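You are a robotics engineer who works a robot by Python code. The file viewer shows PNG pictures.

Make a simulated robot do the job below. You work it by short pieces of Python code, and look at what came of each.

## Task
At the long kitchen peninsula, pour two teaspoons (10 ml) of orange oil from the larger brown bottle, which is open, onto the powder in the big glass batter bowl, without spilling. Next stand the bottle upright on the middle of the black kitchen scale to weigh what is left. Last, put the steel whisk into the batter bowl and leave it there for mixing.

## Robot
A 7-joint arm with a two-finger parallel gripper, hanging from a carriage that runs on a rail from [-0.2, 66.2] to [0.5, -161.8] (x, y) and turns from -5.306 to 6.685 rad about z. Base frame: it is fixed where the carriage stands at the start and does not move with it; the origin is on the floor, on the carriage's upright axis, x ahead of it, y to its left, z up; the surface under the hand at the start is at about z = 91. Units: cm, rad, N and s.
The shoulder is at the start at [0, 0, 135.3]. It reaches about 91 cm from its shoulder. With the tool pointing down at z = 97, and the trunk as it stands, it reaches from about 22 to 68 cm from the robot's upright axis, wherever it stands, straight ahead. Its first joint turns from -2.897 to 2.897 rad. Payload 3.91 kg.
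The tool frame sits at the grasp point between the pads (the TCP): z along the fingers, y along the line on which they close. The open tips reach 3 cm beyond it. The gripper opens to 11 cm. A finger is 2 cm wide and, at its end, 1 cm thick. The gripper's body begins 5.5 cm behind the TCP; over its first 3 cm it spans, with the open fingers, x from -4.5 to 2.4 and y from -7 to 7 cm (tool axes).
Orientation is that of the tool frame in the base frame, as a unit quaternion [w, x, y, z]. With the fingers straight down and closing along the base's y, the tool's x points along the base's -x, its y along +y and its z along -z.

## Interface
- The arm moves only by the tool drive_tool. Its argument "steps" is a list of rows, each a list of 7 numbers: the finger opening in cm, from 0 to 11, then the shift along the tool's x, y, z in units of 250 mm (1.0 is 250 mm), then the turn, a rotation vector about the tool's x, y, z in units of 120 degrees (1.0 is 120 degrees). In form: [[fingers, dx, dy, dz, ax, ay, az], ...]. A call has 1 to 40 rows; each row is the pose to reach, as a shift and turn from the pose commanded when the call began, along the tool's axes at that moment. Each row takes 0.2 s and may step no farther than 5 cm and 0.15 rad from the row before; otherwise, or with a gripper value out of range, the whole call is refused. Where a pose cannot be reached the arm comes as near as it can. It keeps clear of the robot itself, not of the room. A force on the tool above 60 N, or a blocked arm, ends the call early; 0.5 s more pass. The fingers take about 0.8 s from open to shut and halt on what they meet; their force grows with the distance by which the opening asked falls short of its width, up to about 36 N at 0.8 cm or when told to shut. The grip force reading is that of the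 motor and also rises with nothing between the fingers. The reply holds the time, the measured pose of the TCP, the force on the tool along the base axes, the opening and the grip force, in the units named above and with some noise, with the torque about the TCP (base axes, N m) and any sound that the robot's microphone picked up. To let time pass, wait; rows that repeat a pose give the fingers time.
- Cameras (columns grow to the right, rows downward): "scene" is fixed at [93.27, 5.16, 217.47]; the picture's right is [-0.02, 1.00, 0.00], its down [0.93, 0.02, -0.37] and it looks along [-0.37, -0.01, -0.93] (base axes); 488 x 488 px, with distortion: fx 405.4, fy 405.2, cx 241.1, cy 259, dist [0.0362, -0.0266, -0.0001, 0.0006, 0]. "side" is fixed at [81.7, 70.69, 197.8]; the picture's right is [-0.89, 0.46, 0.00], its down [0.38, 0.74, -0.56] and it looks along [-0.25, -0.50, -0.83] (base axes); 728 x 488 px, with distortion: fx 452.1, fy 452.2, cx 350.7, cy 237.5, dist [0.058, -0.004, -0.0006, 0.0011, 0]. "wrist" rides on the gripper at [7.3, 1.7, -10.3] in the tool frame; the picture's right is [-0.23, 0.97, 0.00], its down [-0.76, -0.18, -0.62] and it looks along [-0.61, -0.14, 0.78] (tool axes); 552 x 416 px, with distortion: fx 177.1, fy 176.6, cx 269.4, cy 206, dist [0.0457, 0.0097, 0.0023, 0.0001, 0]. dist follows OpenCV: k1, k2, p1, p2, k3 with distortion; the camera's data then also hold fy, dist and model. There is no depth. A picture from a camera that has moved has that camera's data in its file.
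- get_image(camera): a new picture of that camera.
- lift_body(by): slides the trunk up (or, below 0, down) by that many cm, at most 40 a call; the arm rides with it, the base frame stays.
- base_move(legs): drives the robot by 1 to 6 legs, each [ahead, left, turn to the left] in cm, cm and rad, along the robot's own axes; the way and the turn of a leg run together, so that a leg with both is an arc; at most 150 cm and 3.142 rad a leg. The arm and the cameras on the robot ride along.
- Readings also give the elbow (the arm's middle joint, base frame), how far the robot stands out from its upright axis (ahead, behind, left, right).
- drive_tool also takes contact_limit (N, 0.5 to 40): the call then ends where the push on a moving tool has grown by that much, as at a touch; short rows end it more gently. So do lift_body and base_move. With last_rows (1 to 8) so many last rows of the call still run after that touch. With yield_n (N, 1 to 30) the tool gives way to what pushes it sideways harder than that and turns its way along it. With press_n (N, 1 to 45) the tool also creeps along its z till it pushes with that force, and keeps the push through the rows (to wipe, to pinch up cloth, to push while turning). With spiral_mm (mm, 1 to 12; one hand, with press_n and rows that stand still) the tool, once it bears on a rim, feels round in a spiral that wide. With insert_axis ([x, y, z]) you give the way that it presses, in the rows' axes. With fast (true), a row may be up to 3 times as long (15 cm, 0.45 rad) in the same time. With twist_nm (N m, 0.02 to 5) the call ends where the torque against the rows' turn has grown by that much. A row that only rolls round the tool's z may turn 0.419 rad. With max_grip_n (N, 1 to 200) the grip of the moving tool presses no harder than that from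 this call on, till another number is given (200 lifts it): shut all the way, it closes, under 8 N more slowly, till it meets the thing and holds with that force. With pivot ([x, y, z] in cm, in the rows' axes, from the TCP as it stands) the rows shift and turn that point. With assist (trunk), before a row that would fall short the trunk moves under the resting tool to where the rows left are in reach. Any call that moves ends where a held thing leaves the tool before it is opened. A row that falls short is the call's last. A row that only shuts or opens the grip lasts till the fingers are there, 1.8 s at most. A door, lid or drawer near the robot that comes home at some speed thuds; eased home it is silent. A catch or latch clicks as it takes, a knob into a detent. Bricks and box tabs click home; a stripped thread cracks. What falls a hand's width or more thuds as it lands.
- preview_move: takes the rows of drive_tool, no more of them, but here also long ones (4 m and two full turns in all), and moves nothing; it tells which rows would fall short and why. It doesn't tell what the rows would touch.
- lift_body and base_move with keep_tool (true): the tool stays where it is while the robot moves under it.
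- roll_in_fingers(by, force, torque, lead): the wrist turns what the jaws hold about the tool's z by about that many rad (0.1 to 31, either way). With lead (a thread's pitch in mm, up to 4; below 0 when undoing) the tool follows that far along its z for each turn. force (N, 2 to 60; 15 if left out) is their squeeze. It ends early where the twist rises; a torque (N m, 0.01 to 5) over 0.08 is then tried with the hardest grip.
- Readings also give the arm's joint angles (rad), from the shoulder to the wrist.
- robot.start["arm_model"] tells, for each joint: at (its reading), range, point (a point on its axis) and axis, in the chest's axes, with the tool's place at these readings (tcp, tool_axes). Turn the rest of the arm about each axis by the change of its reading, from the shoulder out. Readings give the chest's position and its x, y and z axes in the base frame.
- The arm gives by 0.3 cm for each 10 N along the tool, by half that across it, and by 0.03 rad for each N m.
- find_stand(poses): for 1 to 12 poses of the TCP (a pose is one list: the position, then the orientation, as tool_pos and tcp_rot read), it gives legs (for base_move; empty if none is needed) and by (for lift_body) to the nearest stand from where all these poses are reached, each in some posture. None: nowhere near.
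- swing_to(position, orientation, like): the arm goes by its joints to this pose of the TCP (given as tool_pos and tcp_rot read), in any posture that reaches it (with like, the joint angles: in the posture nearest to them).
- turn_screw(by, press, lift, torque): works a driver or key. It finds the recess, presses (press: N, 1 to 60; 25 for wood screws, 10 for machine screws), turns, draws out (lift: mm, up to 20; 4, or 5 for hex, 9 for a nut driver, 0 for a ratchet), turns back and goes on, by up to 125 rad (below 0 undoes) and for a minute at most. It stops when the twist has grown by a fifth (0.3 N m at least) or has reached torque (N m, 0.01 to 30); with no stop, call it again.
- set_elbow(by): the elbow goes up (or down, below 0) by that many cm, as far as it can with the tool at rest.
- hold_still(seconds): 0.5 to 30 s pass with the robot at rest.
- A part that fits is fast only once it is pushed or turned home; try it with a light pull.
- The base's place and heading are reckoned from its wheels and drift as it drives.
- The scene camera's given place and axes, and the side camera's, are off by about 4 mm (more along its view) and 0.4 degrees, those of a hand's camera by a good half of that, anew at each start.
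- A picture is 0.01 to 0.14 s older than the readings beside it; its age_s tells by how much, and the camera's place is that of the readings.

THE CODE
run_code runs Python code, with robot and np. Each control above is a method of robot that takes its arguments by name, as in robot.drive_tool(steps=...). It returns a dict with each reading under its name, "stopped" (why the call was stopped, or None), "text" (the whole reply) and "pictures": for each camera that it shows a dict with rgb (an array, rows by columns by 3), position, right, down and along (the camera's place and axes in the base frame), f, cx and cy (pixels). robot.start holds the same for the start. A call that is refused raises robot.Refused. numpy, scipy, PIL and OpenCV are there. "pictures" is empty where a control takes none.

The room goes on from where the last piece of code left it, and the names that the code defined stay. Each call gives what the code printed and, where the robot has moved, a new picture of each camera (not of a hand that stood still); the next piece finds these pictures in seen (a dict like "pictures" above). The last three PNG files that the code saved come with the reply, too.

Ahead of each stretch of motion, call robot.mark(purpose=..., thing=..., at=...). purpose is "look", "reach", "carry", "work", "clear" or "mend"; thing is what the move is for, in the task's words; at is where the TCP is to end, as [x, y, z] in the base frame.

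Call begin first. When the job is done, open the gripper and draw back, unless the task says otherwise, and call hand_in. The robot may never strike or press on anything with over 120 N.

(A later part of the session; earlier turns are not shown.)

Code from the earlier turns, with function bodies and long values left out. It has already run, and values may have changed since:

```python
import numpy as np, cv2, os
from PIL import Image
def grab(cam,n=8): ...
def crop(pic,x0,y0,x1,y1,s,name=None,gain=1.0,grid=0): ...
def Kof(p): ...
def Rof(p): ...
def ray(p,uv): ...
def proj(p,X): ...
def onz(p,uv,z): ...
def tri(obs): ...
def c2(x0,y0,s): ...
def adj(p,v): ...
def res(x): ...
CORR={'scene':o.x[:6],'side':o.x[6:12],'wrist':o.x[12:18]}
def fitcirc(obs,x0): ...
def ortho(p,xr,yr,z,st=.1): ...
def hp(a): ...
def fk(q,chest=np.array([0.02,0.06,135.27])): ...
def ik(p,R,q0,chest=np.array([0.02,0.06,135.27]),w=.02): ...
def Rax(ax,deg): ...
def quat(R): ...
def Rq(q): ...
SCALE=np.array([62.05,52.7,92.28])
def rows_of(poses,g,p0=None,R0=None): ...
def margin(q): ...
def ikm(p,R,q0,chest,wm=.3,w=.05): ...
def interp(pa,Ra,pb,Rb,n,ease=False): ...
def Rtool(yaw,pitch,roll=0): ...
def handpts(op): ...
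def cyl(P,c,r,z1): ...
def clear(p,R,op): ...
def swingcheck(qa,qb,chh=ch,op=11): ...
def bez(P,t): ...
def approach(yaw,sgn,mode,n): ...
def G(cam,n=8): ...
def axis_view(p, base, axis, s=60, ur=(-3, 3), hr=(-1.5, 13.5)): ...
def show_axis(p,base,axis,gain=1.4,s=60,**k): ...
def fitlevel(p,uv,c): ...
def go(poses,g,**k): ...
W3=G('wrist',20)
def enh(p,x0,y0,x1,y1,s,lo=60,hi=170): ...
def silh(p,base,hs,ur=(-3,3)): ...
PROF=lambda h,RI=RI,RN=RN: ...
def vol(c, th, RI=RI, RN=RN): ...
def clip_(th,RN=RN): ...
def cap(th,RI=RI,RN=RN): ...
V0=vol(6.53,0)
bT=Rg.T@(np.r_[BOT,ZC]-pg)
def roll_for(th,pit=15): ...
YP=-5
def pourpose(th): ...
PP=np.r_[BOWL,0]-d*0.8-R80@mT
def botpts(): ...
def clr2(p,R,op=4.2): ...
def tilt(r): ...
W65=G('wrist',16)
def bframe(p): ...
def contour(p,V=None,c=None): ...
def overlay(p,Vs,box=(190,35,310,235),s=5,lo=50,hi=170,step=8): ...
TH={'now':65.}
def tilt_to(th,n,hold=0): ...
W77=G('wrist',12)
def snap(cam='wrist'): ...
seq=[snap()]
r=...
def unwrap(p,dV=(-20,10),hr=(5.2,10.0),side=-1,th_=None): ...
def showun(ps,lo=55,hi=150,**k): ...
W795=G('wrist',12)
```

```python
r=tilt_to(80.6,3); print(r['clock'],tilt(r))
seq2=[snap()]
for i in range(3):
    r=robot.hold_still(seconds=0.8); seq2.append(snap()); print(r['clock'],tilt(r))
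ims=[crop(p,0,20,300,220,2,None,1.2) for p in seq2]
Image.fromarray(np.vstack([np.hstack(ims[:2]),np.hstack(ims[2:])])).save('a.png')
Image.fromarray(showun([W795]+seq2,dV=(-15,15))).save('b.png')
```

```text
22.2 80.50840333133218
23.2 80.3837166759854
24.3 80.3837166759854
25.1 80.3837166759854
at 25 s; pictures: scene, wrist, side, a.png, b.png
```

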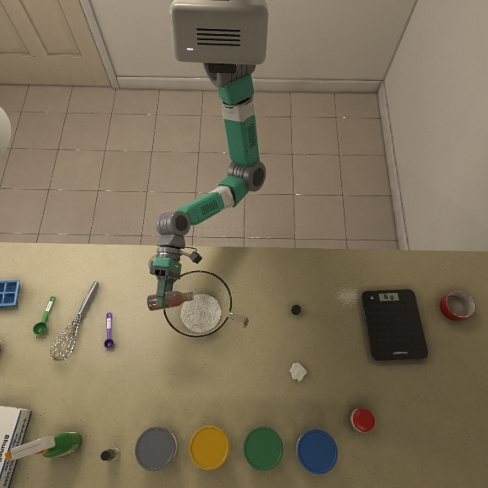

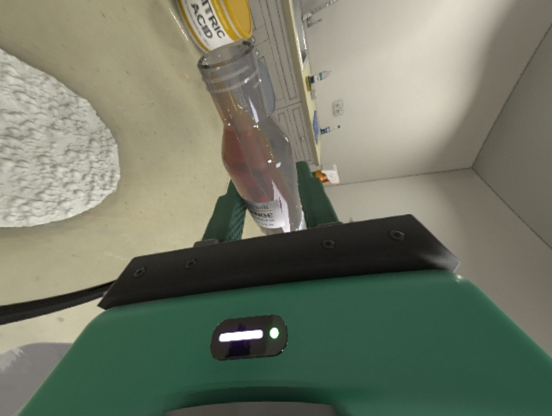

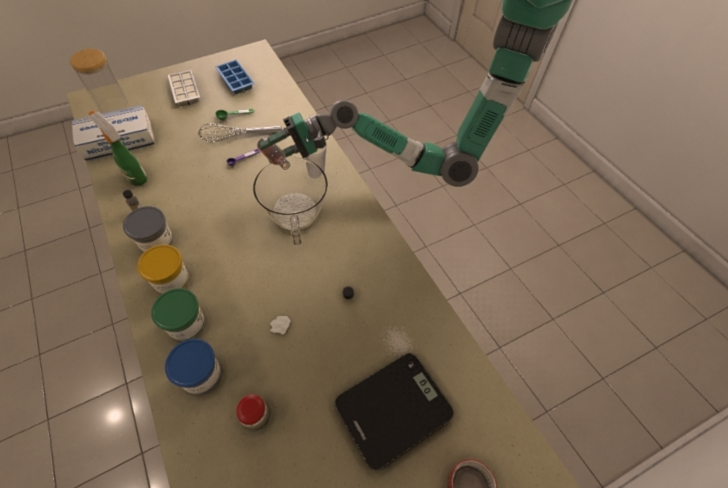

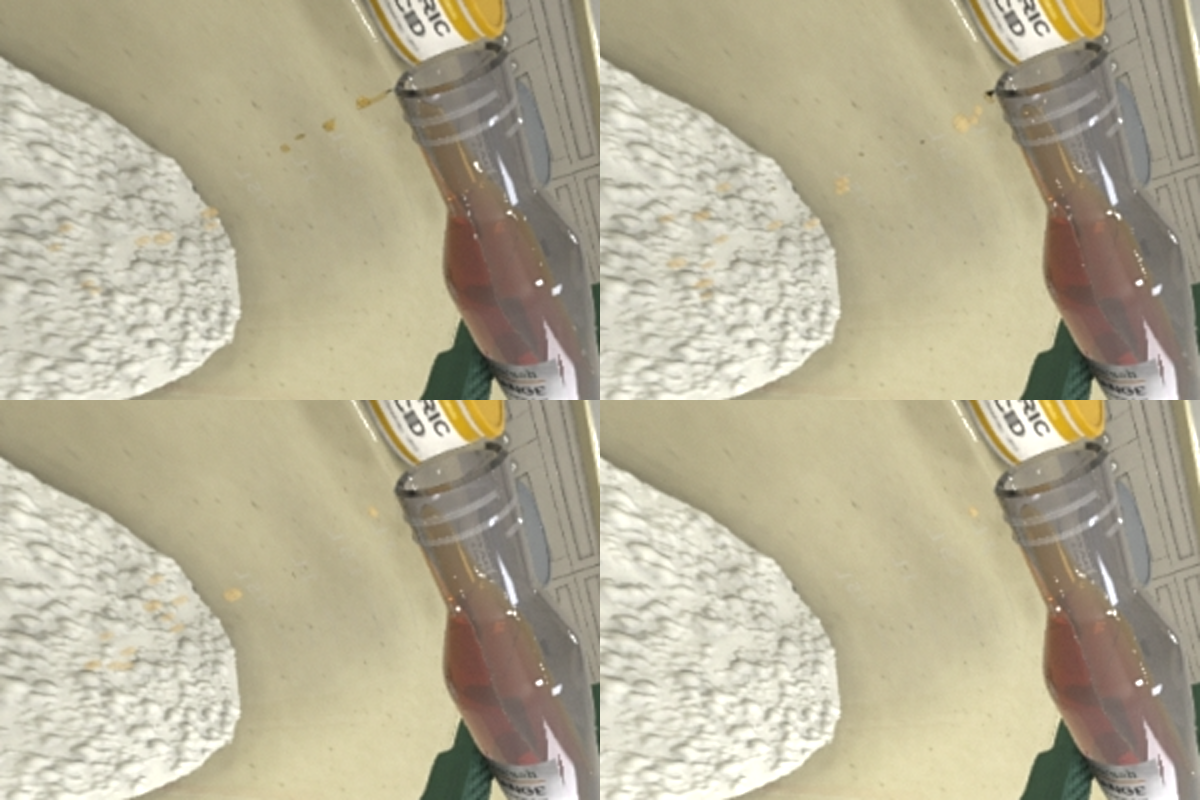

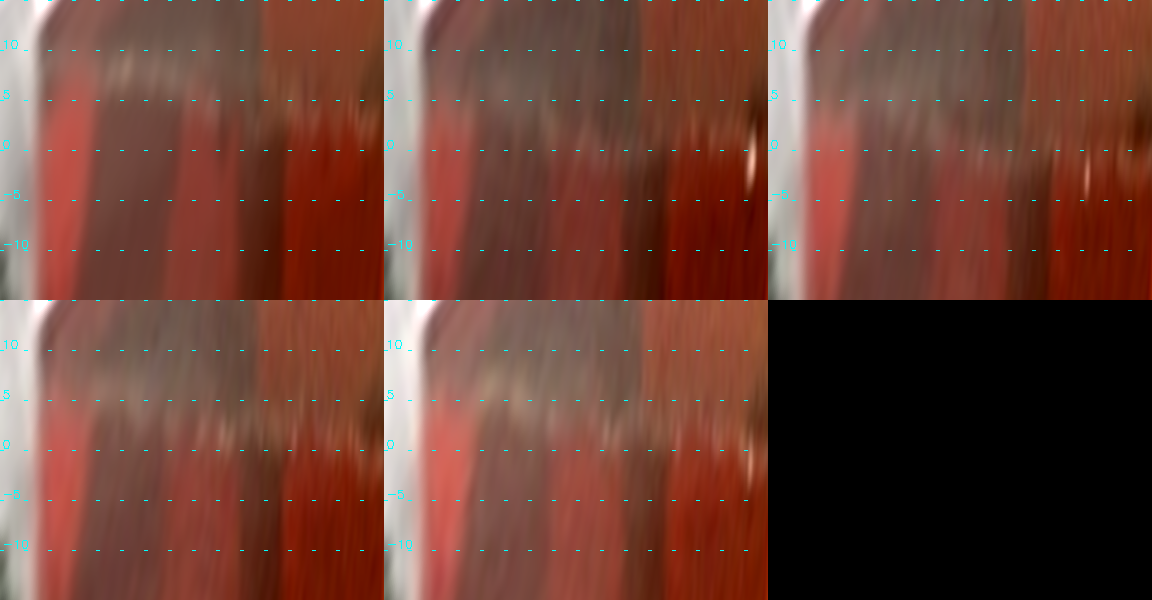

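```python
r=robot.hold_still(seconds=1.5); print(r['clock'],tilt(r))
W804=G('wrist',14)
def edgeV(p,ref,hr,dV=(-22,18),side=-1):
    a,Vs,hs=unwrap(p,dV=dV,hr=hr,side=side); b,_,_=unwrap(ref,dV=dV,hr=hr,side=side)
    f=lambda im:(im[...,0]-im[...,1]).mean(1)/im.sum(2).mean(1)
    return Vs,f(a),f(b)
import matplotlib; matplotlib.use('Agg'); import matplotlib.pyplot as plt
def plotedges(ps,labels,name='b.png'):
    fig,ax=plt.subplots(2,3,figsize=(14,8))
    for j,hr in enumerate([(5.85,6.1),(6.4,7.1),(7.5,8.1),(8.8,9.3),(9.3,9.8)]):
        A=ax.ravel()[j]
        for p,l in zip(ps,labels):
            Vs,a,_=edgeV(p,p,hr); A.plot(Vs,a,label=l)
        A.set_title(str(hr)); A.grid(); A.set_xticks(range(-20,20,4))
    ax[0,0].legend(); fig.tight_layout(); fig.savefig(name,dpi=85); plt.close(fig)
Image.fromarray(showun([W77,W795,W804],dV=(-15,15))).save('a.png')
plotedges([W77,W795,W804],['77','79.5','80.4'])
Image.fromarray(overlay(W804,[V0,V0-10])).save('c.png')
```

```text
26.6 80.3837166759854
Traceback (most recent call last):
  File "code25", line 8, in <module>
    import matplotlib; matplotlib.use('Agg'); import matplotlib.pyplot as plt
    ^^^^^^^^^^^^^^^^^
ModuleNotFoundError: No module named 'matplotlib'
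at 27 s; pictures: scene, wrist, side
```

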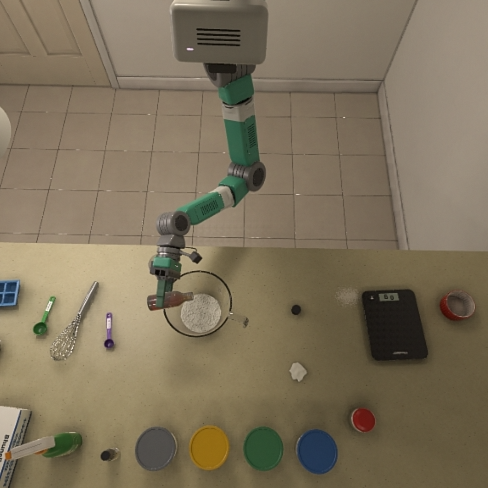

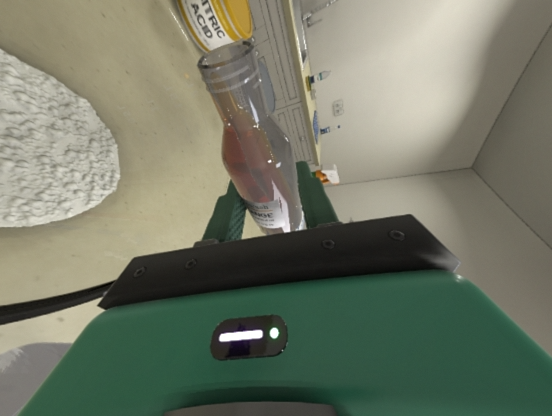

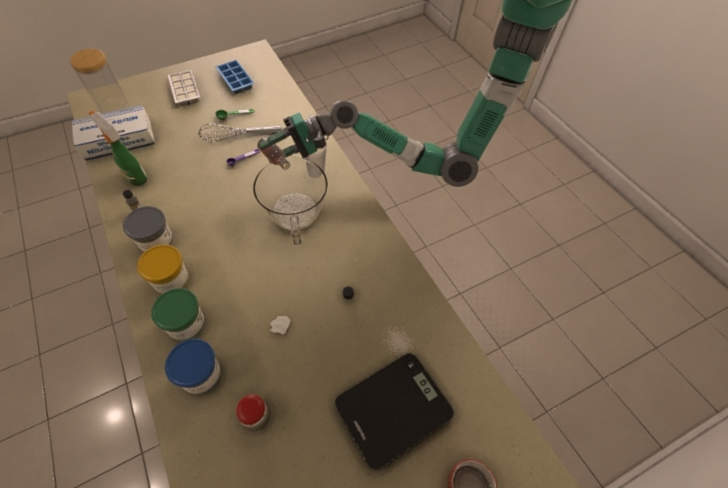

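```python
HRS=[(5.85,6.1),(6.4,7.1),(7.5,8.1),(8.8,9.3),(9.3,9.8)]
def plotedges(ps,name='b.png'):
    tiles=[]; out=[]
    for hr in HRS:
        im=np.full((300,400,3),255,np.uint8)
        cur=[edgeV(p,p,hr)[:2] for p in ps]; lo=min(c[1].min() for c in cur); hi=max(c[1].max() for c in cur)
        for V in range(-20,18,5): X=int((V+22)*10); cv2.line(im,(X,0),(X,300),(210,210,210),1); cv2.putText(im,str(V),(X-8,295),0,.4,(0,0,0),1)
        row=[]
        for (Vs,a),col in zip(cur,[(0,0,0),(255,0,0),(0,160,0),(0,0,255),(200,0,200),(255,150,0)]):
            cv2.polylines(im,[np.c_[(Vs+22)*10,280-(a-lo)/(hi-lo)*260].astype(np.int32)],False,col,1)
            g=np.gradient(cv2.GaussianBlur(a[None],(0,0),8)[0]); m=(Vs<10)&(Vs>-16); row.append(Vs[m][np.argmax(g[m])])
        out.append(row); cv2.putText(im,str(hr),(250,15),0,.5,(0,0,0),1); tiles.append(im)
    tiles.append(np.zeros_like(im)); Image.fromarray(np.vstack([np.hstack(tiles[:3]),np.hstack(tiles[3:])])).save(name); print(np.array(out))
Image.fromarray(showun([W77,W795,W804],dV=(-15,15))).save('a.png')
plotedges([W77,W795,W804])
Image.fromarray(overlay(W804,[V0,V0-10])).save('c.png')
```

```text
[[ 0.1  6.3  3.9]
 [ 5.   6.2  3.6]
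 [ 3.1  3.4  0.4]
 [ 0.4  2.1  0.4]
 [-1.   1.7 -1. ]]
at 27 s; pictures: a.png, b.png, c.png
```

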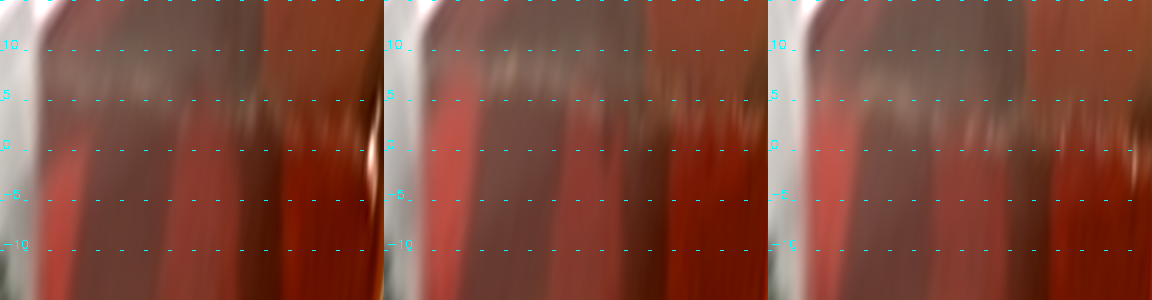

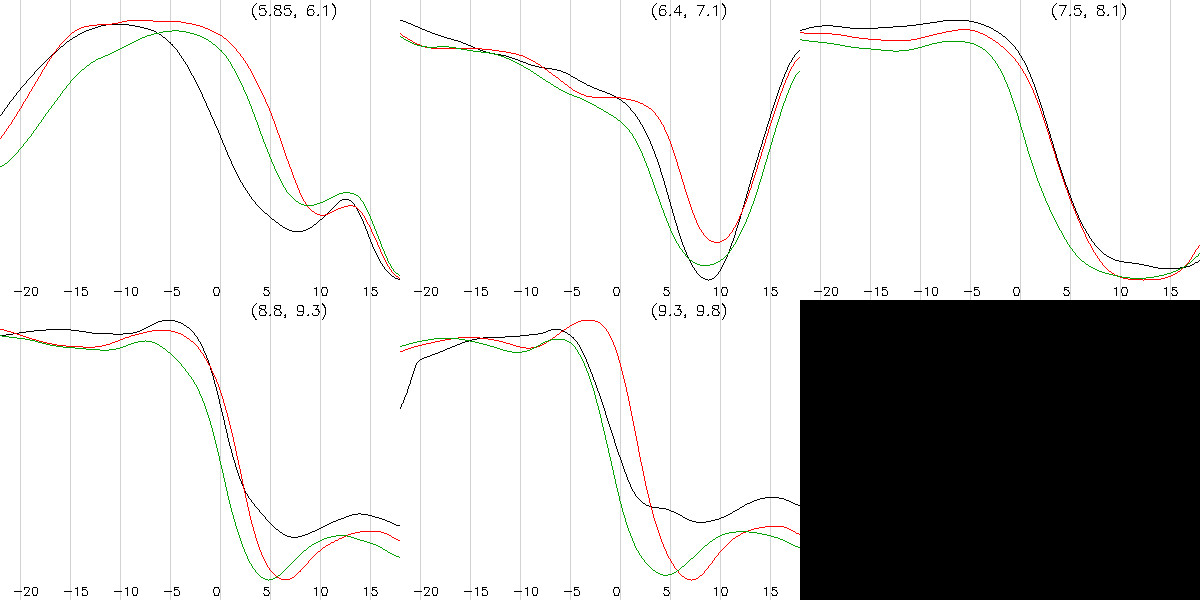

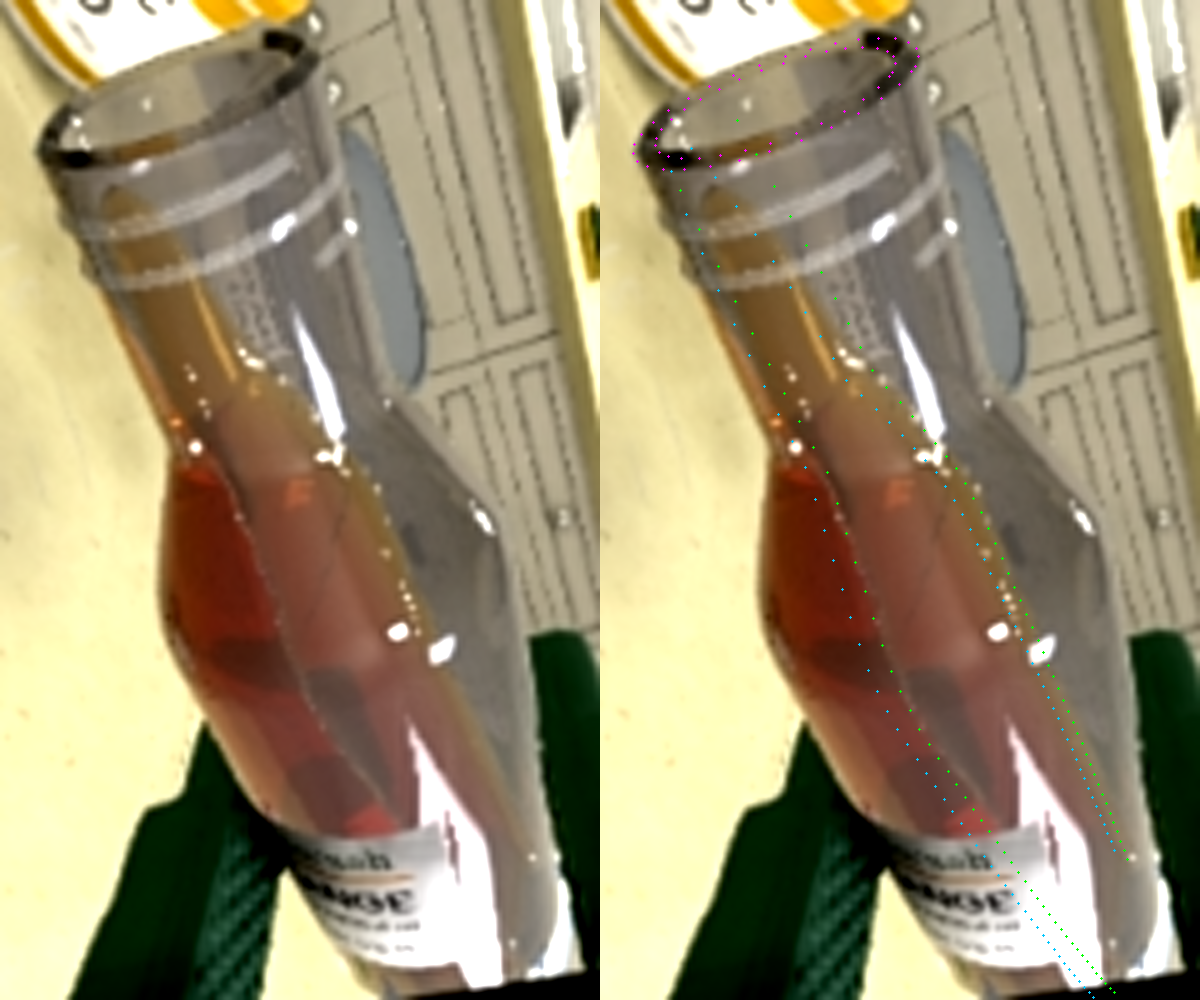

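```python
r=tilt_to(81.65,3); print(r['clock'],tilt(r))
seq3=[snap()]
for dt in (1.0,1.5,2.0):
    r=robot.hold_still(seconds=dt); seq3.append(snap()); print(r['clock'],tilt(r))
W815=G('wrist',12)
ims=[crop(p,0,20,300,220,2,None,1.2) for p in seq3]
Image.fromarray(np.vstack([np.hstack(ims[:2]),np.hstack(ims[2:])])).save('a.png')
plotedges([W77,W795,W804,W815])
Image.fromarray(showun([W795,W804,W815]+seq3[1:],dV=(-15,15))).save('c.png')
```

```text
27.6 81.7808763616274
28.9 81.69736389516984
30.9 81.69736389516984
33.1 81.69736389516984
[[  0.1   6.3   3.9  -7. ]
 [  5.    6.2   3.6  -7.9]
 [  3.1   3.4   0.4  -8.8]
 [  0.4   2.1   0.4 -10.8]
 [ -1.    1.7  -1.  -14. ]]
at 35 s; pictures: scene, wrist, side, a.png, b.png, c.png
```

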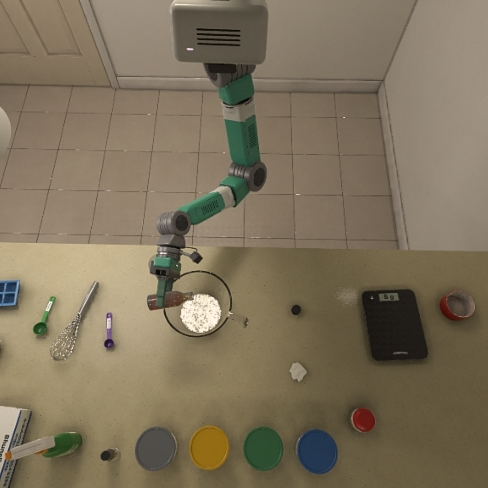

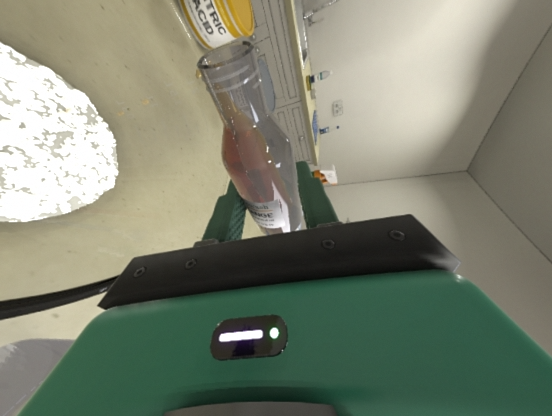

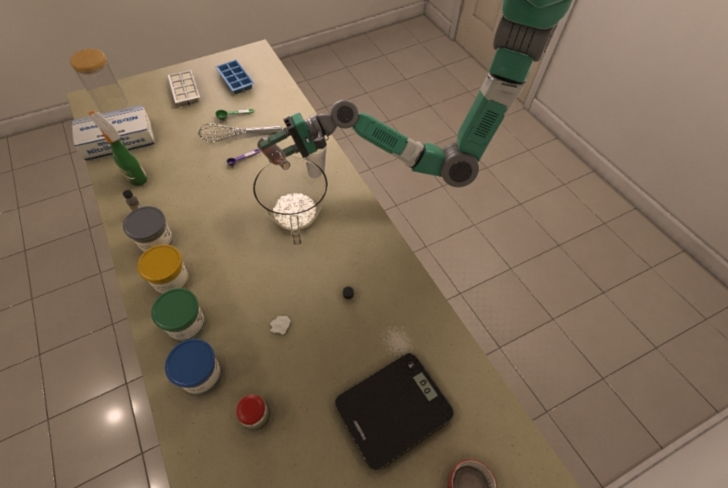

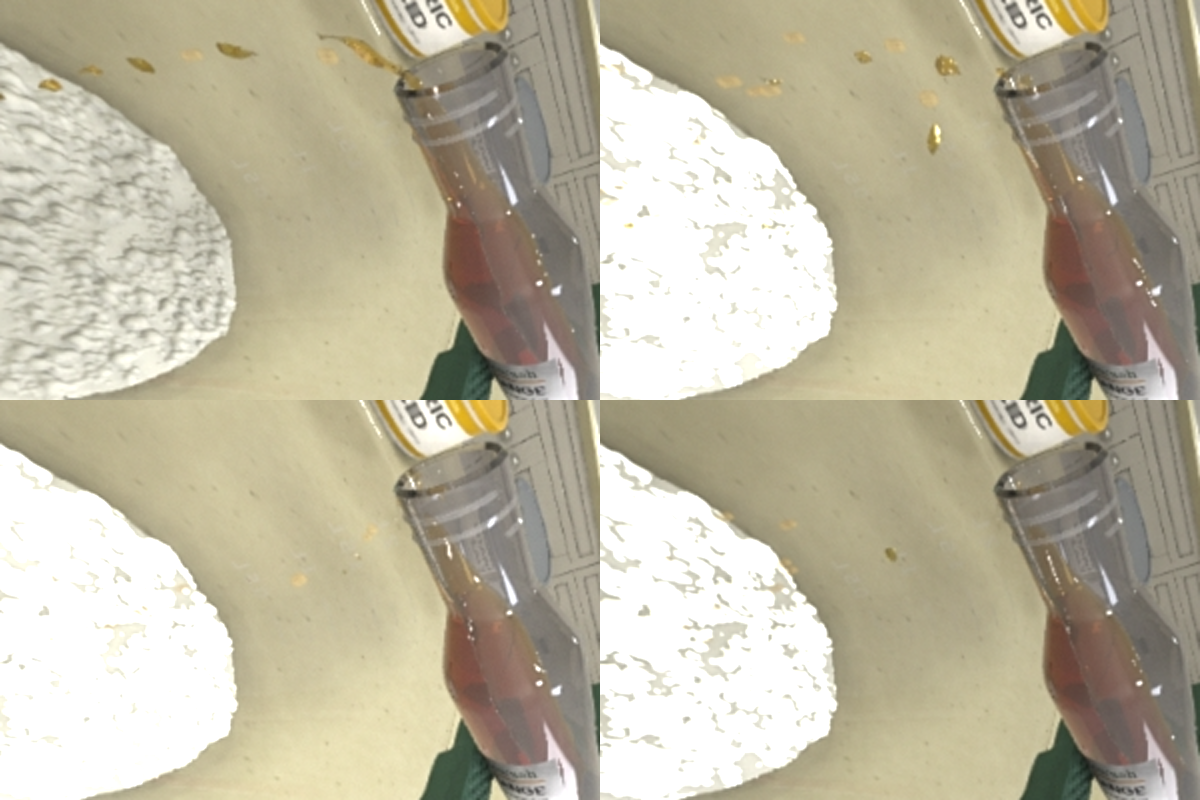

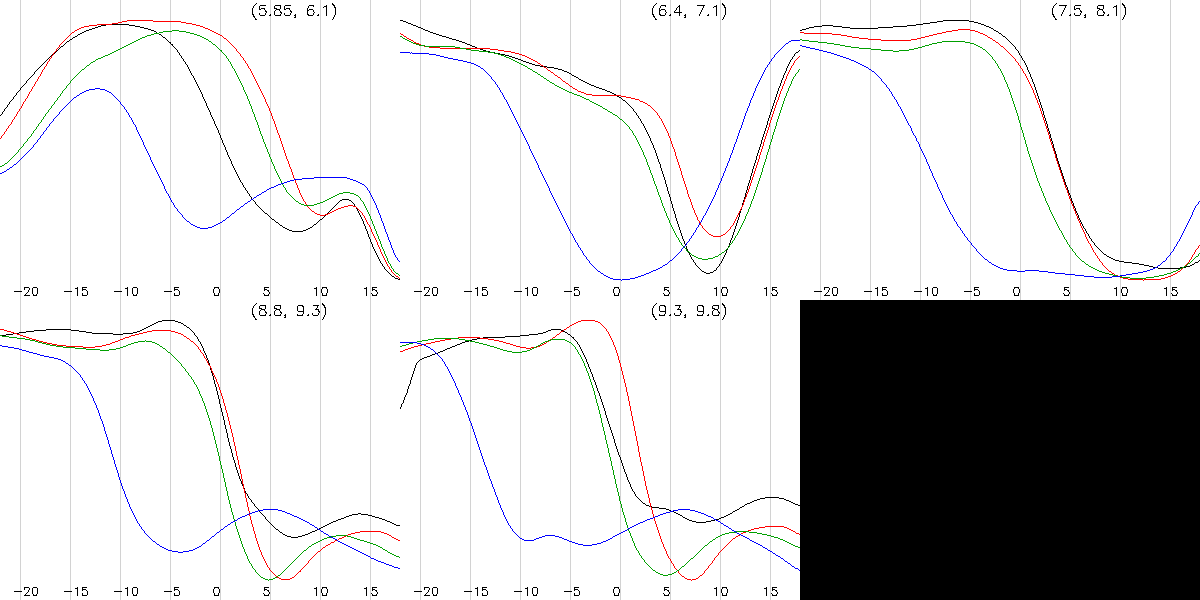

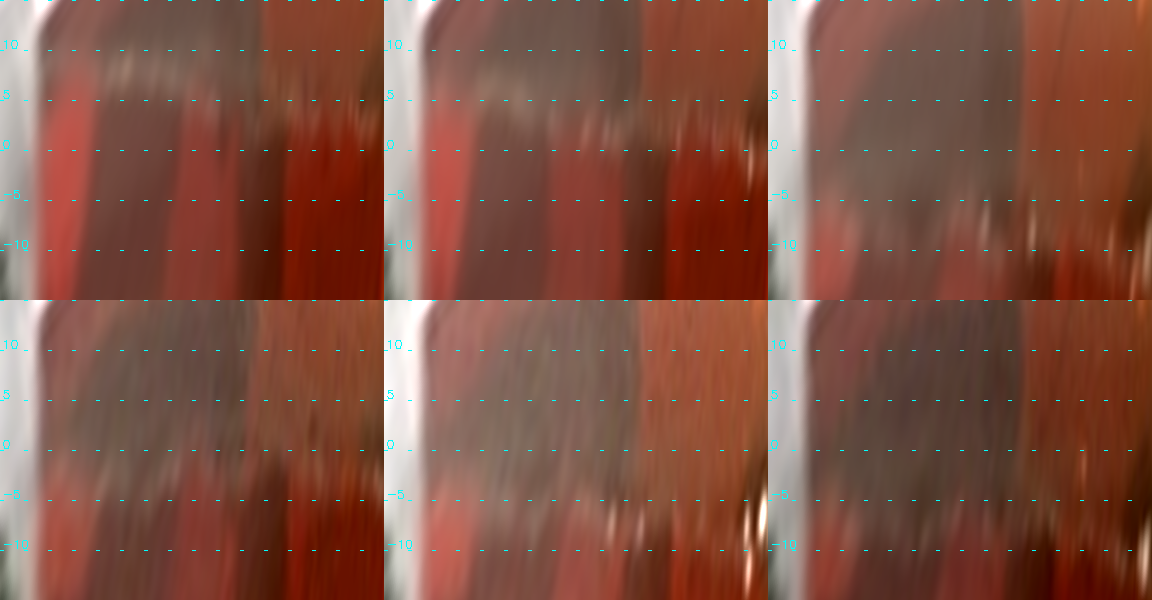

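```python
r=go([pourpose(t) for t in (78.5,74,70,67,65.5,65)],3.5); TH['now']=65; print(r['clock'],tilt(r))
r=robot.hold_still(seconds=1.5); print(r['clock'],tilt(r))
W65b=G('wrist',12)
Image.fromarray(overlay(W65b,[V0,V0-10,V0-15])).save('a.png')
HRS_=HRS; HRS=[(5.9,6.3),(6.3,6.9),(6.9,7.5),(7.6,8.1),(8.2,8.7)]
plotedges([W65,W65b])
Image.fromarray(showun([W65,W65b],dV=(-22,8))).save('c.png')
```

```text
39.3 64.8815760876813
40.9 64.93415651852675
[[-0.7 -8.4]
 [ 1.3 -6.7]
 [ 3.4 -6.1]
 [-2.6 10. ]
 [-2.1 10. ]]
at 43 s; pictures: scene, wrist, side, a.png, b.png, c.png
```

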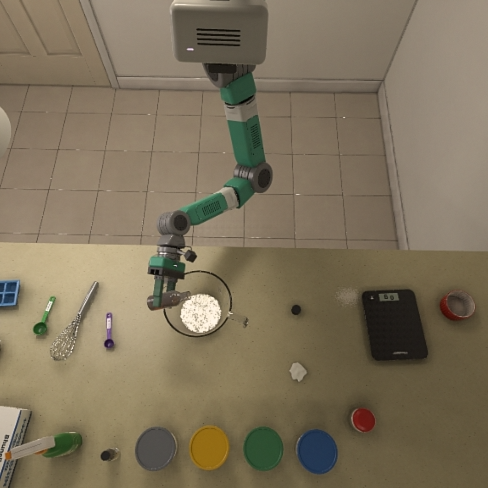

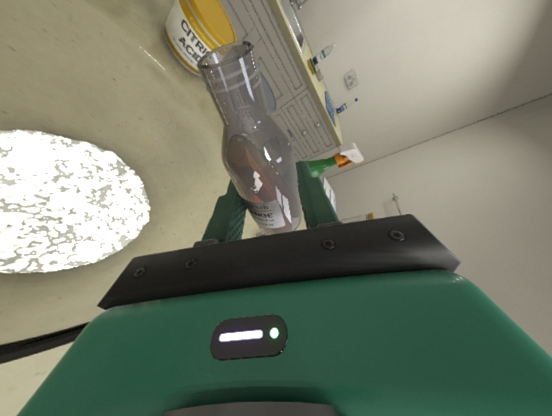

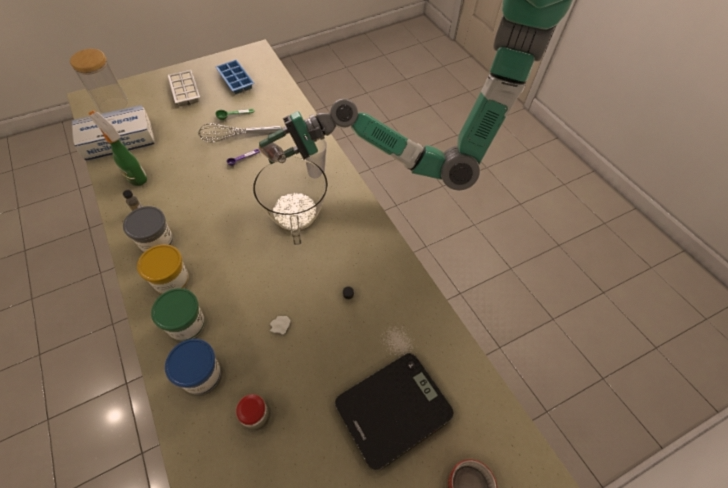

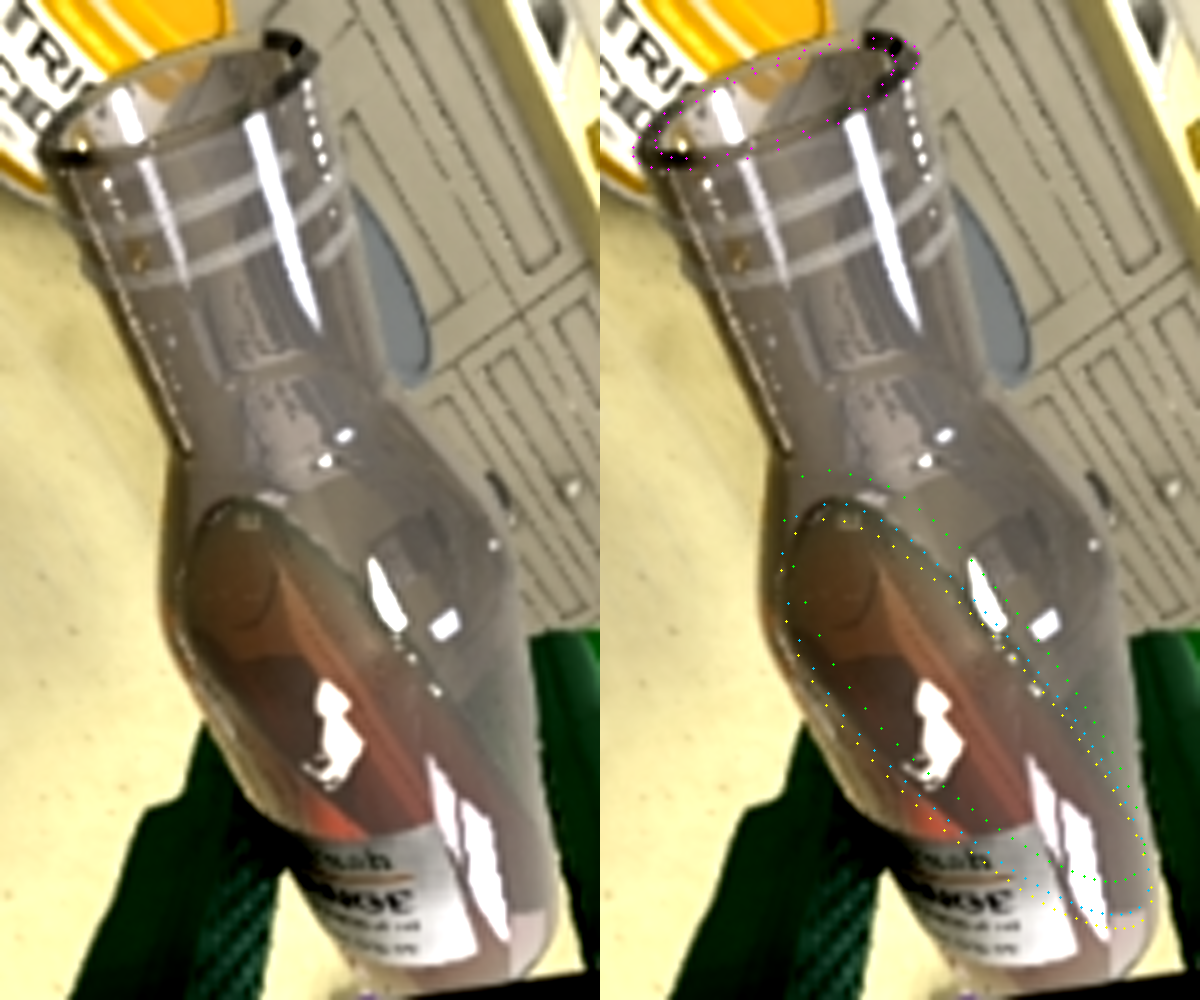

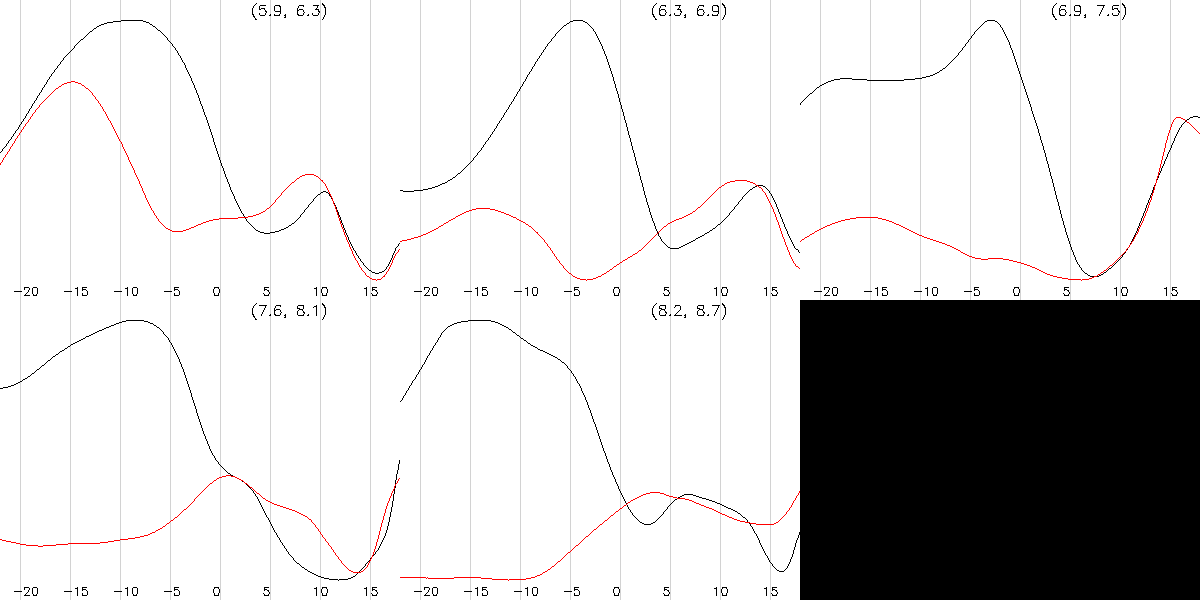

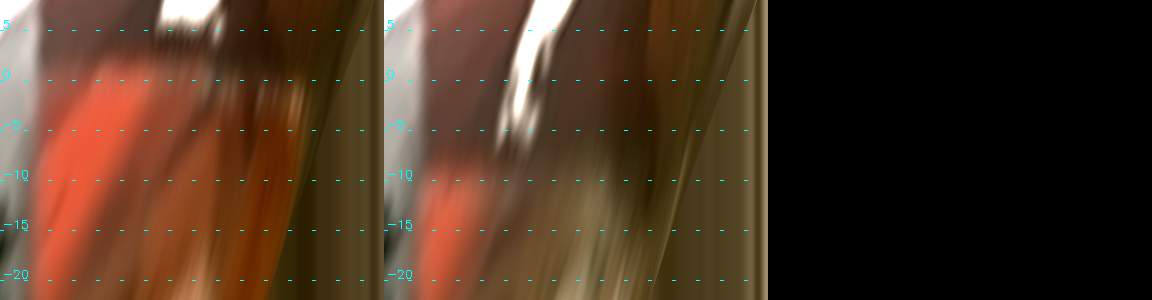

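```python
Rs=Rtool(38,15); ps_=SCALE-Rs@bT; print(ps_)
pa=ps_+[0,0,1.6]; n=36; path=[]; r0=roll_for(65)
for t in np.arange(1,n+1)/n:
    s=t*t*(3-2*t)
    p=bez([PP,PP+[-1,14,2.5],np.array([57,22,116.]),pa+[-.5,-4,9],pa],s)
    k=np.clip(t/.5,0,1); k=k*k*(3-2*k)
    path.append((p,Rtool(YP+(38-YP)*s,15,r0*(1-k))))
print([clr2(p,R)[0] for p,R in path[::2]])
pv=robot.preview_move(steps=rows_of(path+[(ps_-[0,0,.5],Rs)],3.5))['text']; print(pv)
if pv.startswith('every row'):
    robot.mark(purpose='carry',thing='larger brown bottle, onto the middle of the kitchen scale',at=[float(v) for v in ps_])
    r=go(path,3.5); print(r['text'])
    WU=G('wrist',12)
    Image.fromarray(np.hstack([overlay(W3,[V0,V0-10])[:,600:],overlay(WU,[V0,V0-10])[:,600:]])).save('a.png')
    Image.fromarray(np.hstack([enh(W3,220,135,310,215,7,60,150),enh(WU,220,135,310,215,7,40,150)])).save('b.png')
```

```text
[61.289 52.105 97.139]
[np.float64(1.3), np.float64(1.5), np.float64(1.9), np.float64(2.0), np.float64(2.3), np.float64(2.8), np.float64(3.2), np.float64(3.9), np.float64(8.9), np.float64(13.0), np.float64(17.7), np.float64(22.2), np.float64(25.6), np.float64(28.3), np.float64(29.7), np.float64(29.9), np.float64(29.9), np.float64(29.8)]
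every row is in reach
clock: 50.0
tool_pos: [61.28, 52.05, 98.75]
tcp_rot: [-0.196, 0.752, 0.257, 0.574]
force: [0.8, -0.1, -0.9]
torque: [-0.02, 0.01, 0.03]
width: 4.18
grasp_force: 29.2
joint angles: [2.091, -0.88, -2.138, 0.712, 0.565, -0.208, 1.799]
elbow: [17.0, 23.31, 114.43]
joints allow a turn about the tool's z of: [2.094, -5.411]
trunk travel left (down, up): [-27.5, 30.5]
robot x, y, heading: [-0.02, 0.21, -0.003]
stands out: [65.6, 9.7, 56.5, 10.0]
chest position: [0.05, 0.04, 135.5]
chest axes: [[1.0, 0.0, -0.0001], [0.0, 1.0, 0.0], [0.0001, 0.0, 1.0]]
at 50 s; pictures: scene, wrist, side, a.png, b.png
```

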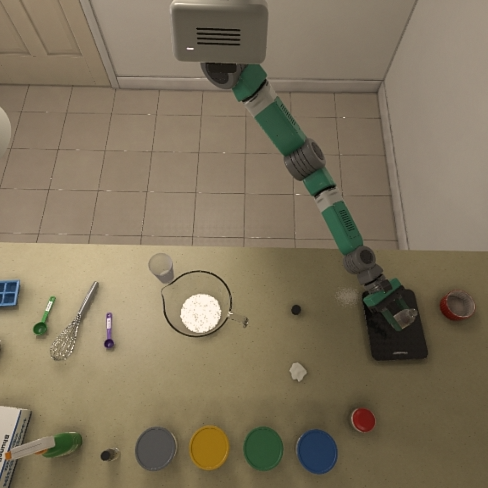

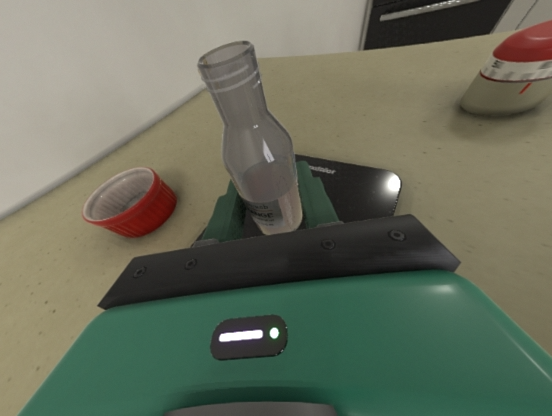

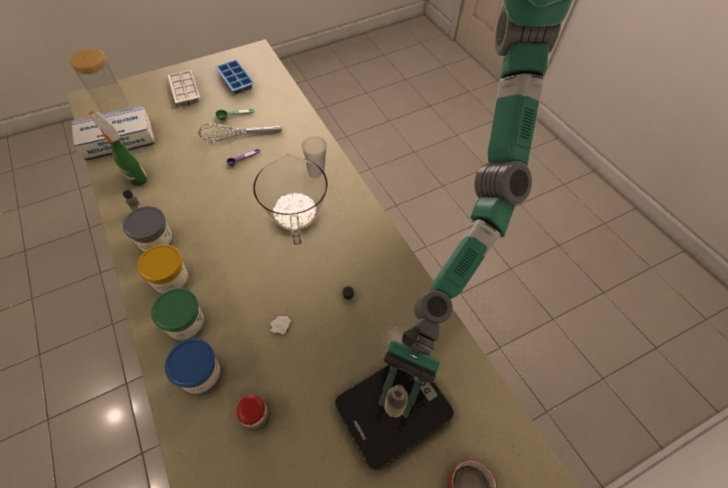

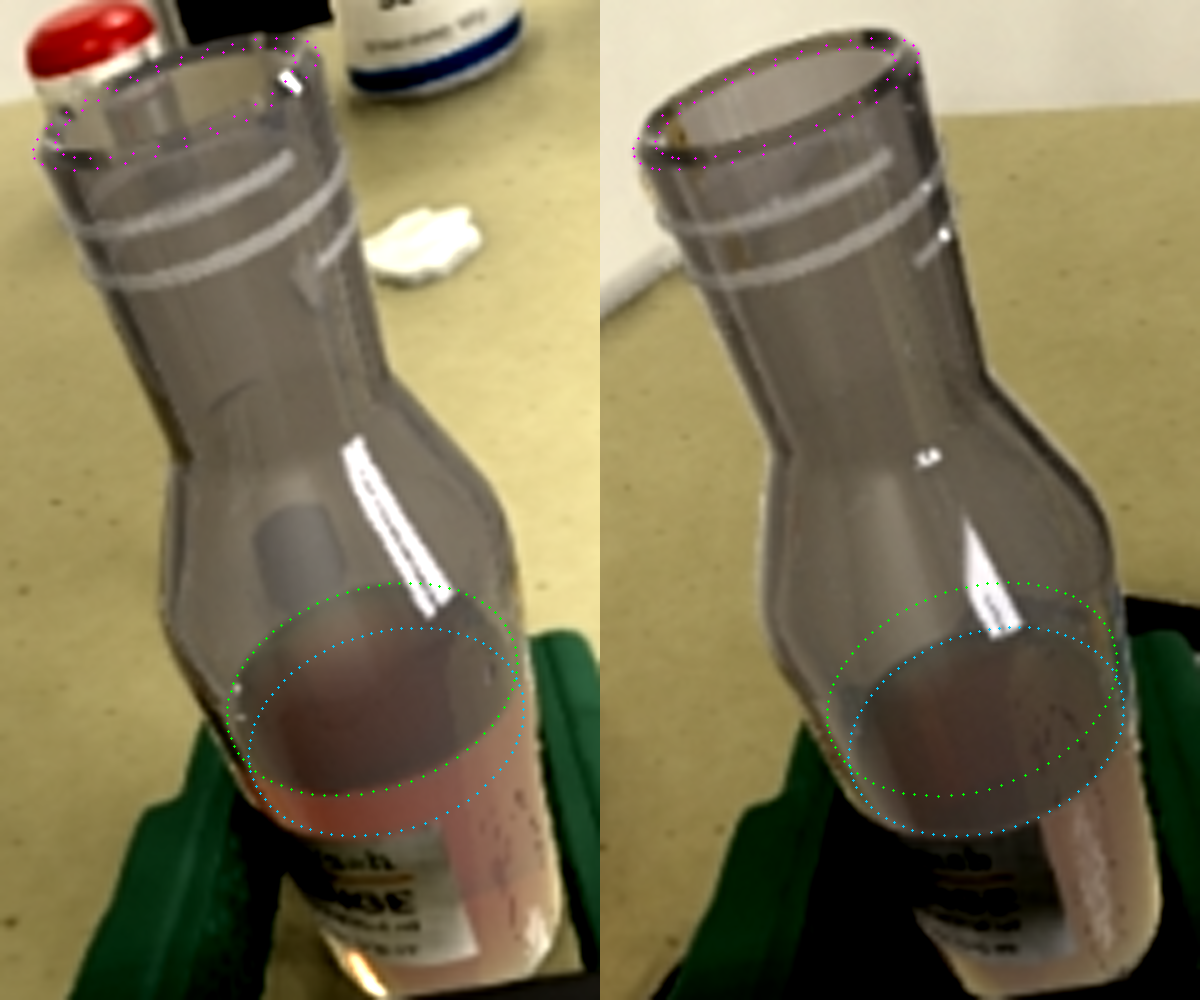

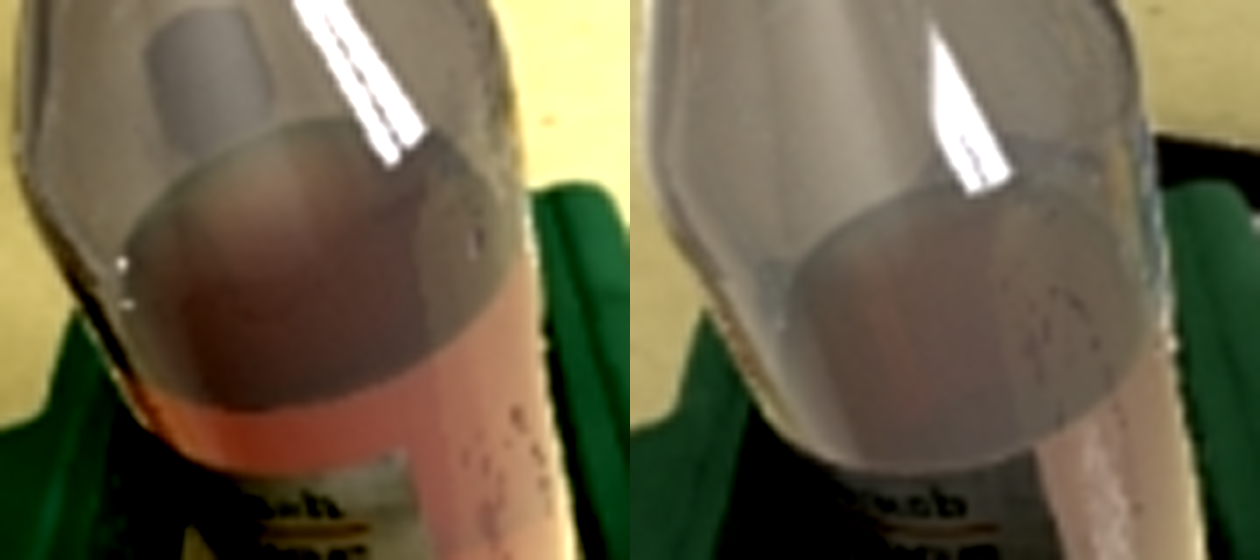

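```python
ps=[(ps_+[0,0,dz],Rs) for dz in (1.1,.7,.4,.2,0.05,-.1,-.25,-.4)]
r=go(ps,3.5,contact_limit=2.5); print(r['text'])
Dn=G('side',4); crop(Dn,330,330,470,475,6,'a.png',1.6)
```

```text
clock: 52.2
tool_pos: [61.25, 52.15, 96.99]
tcp_rot: [-0.196, 0.752, 0.257, 0.575]
force: [0.4, 0.7, 0.0]
torque: [0.0, -0.04, -0.03]
width: 4.18
grasp_force: 28.3
joint angles: [2.143, -0.88, -2.187, 0.611, 0.859, -0.164, 1.527]
elbow: [18.36, 22.65, 114.23]
joints allow a turn about the tool's z of: [2.269, -5.061]
trunk travel left (down, up): [-27.5, 30.5]
robot x, y, heading: [-0.02, 0.21, -0.003]
stands out: [65.7, 9.8, 56.5, 10.0]
chest position: [0.09, 0.05, 135.31]
chest axes: [[1.0, 0.0, 0.0], [0.0, 1.0, 0.0], [0.0, 0.0, 1.0]]
stopped in row 8: the force on the tool changed by as much as was asked; the commanded pose now lies on the row's line, as far along as the tool got
at 52 s; pictures: scene, wrist, side, a.png
```

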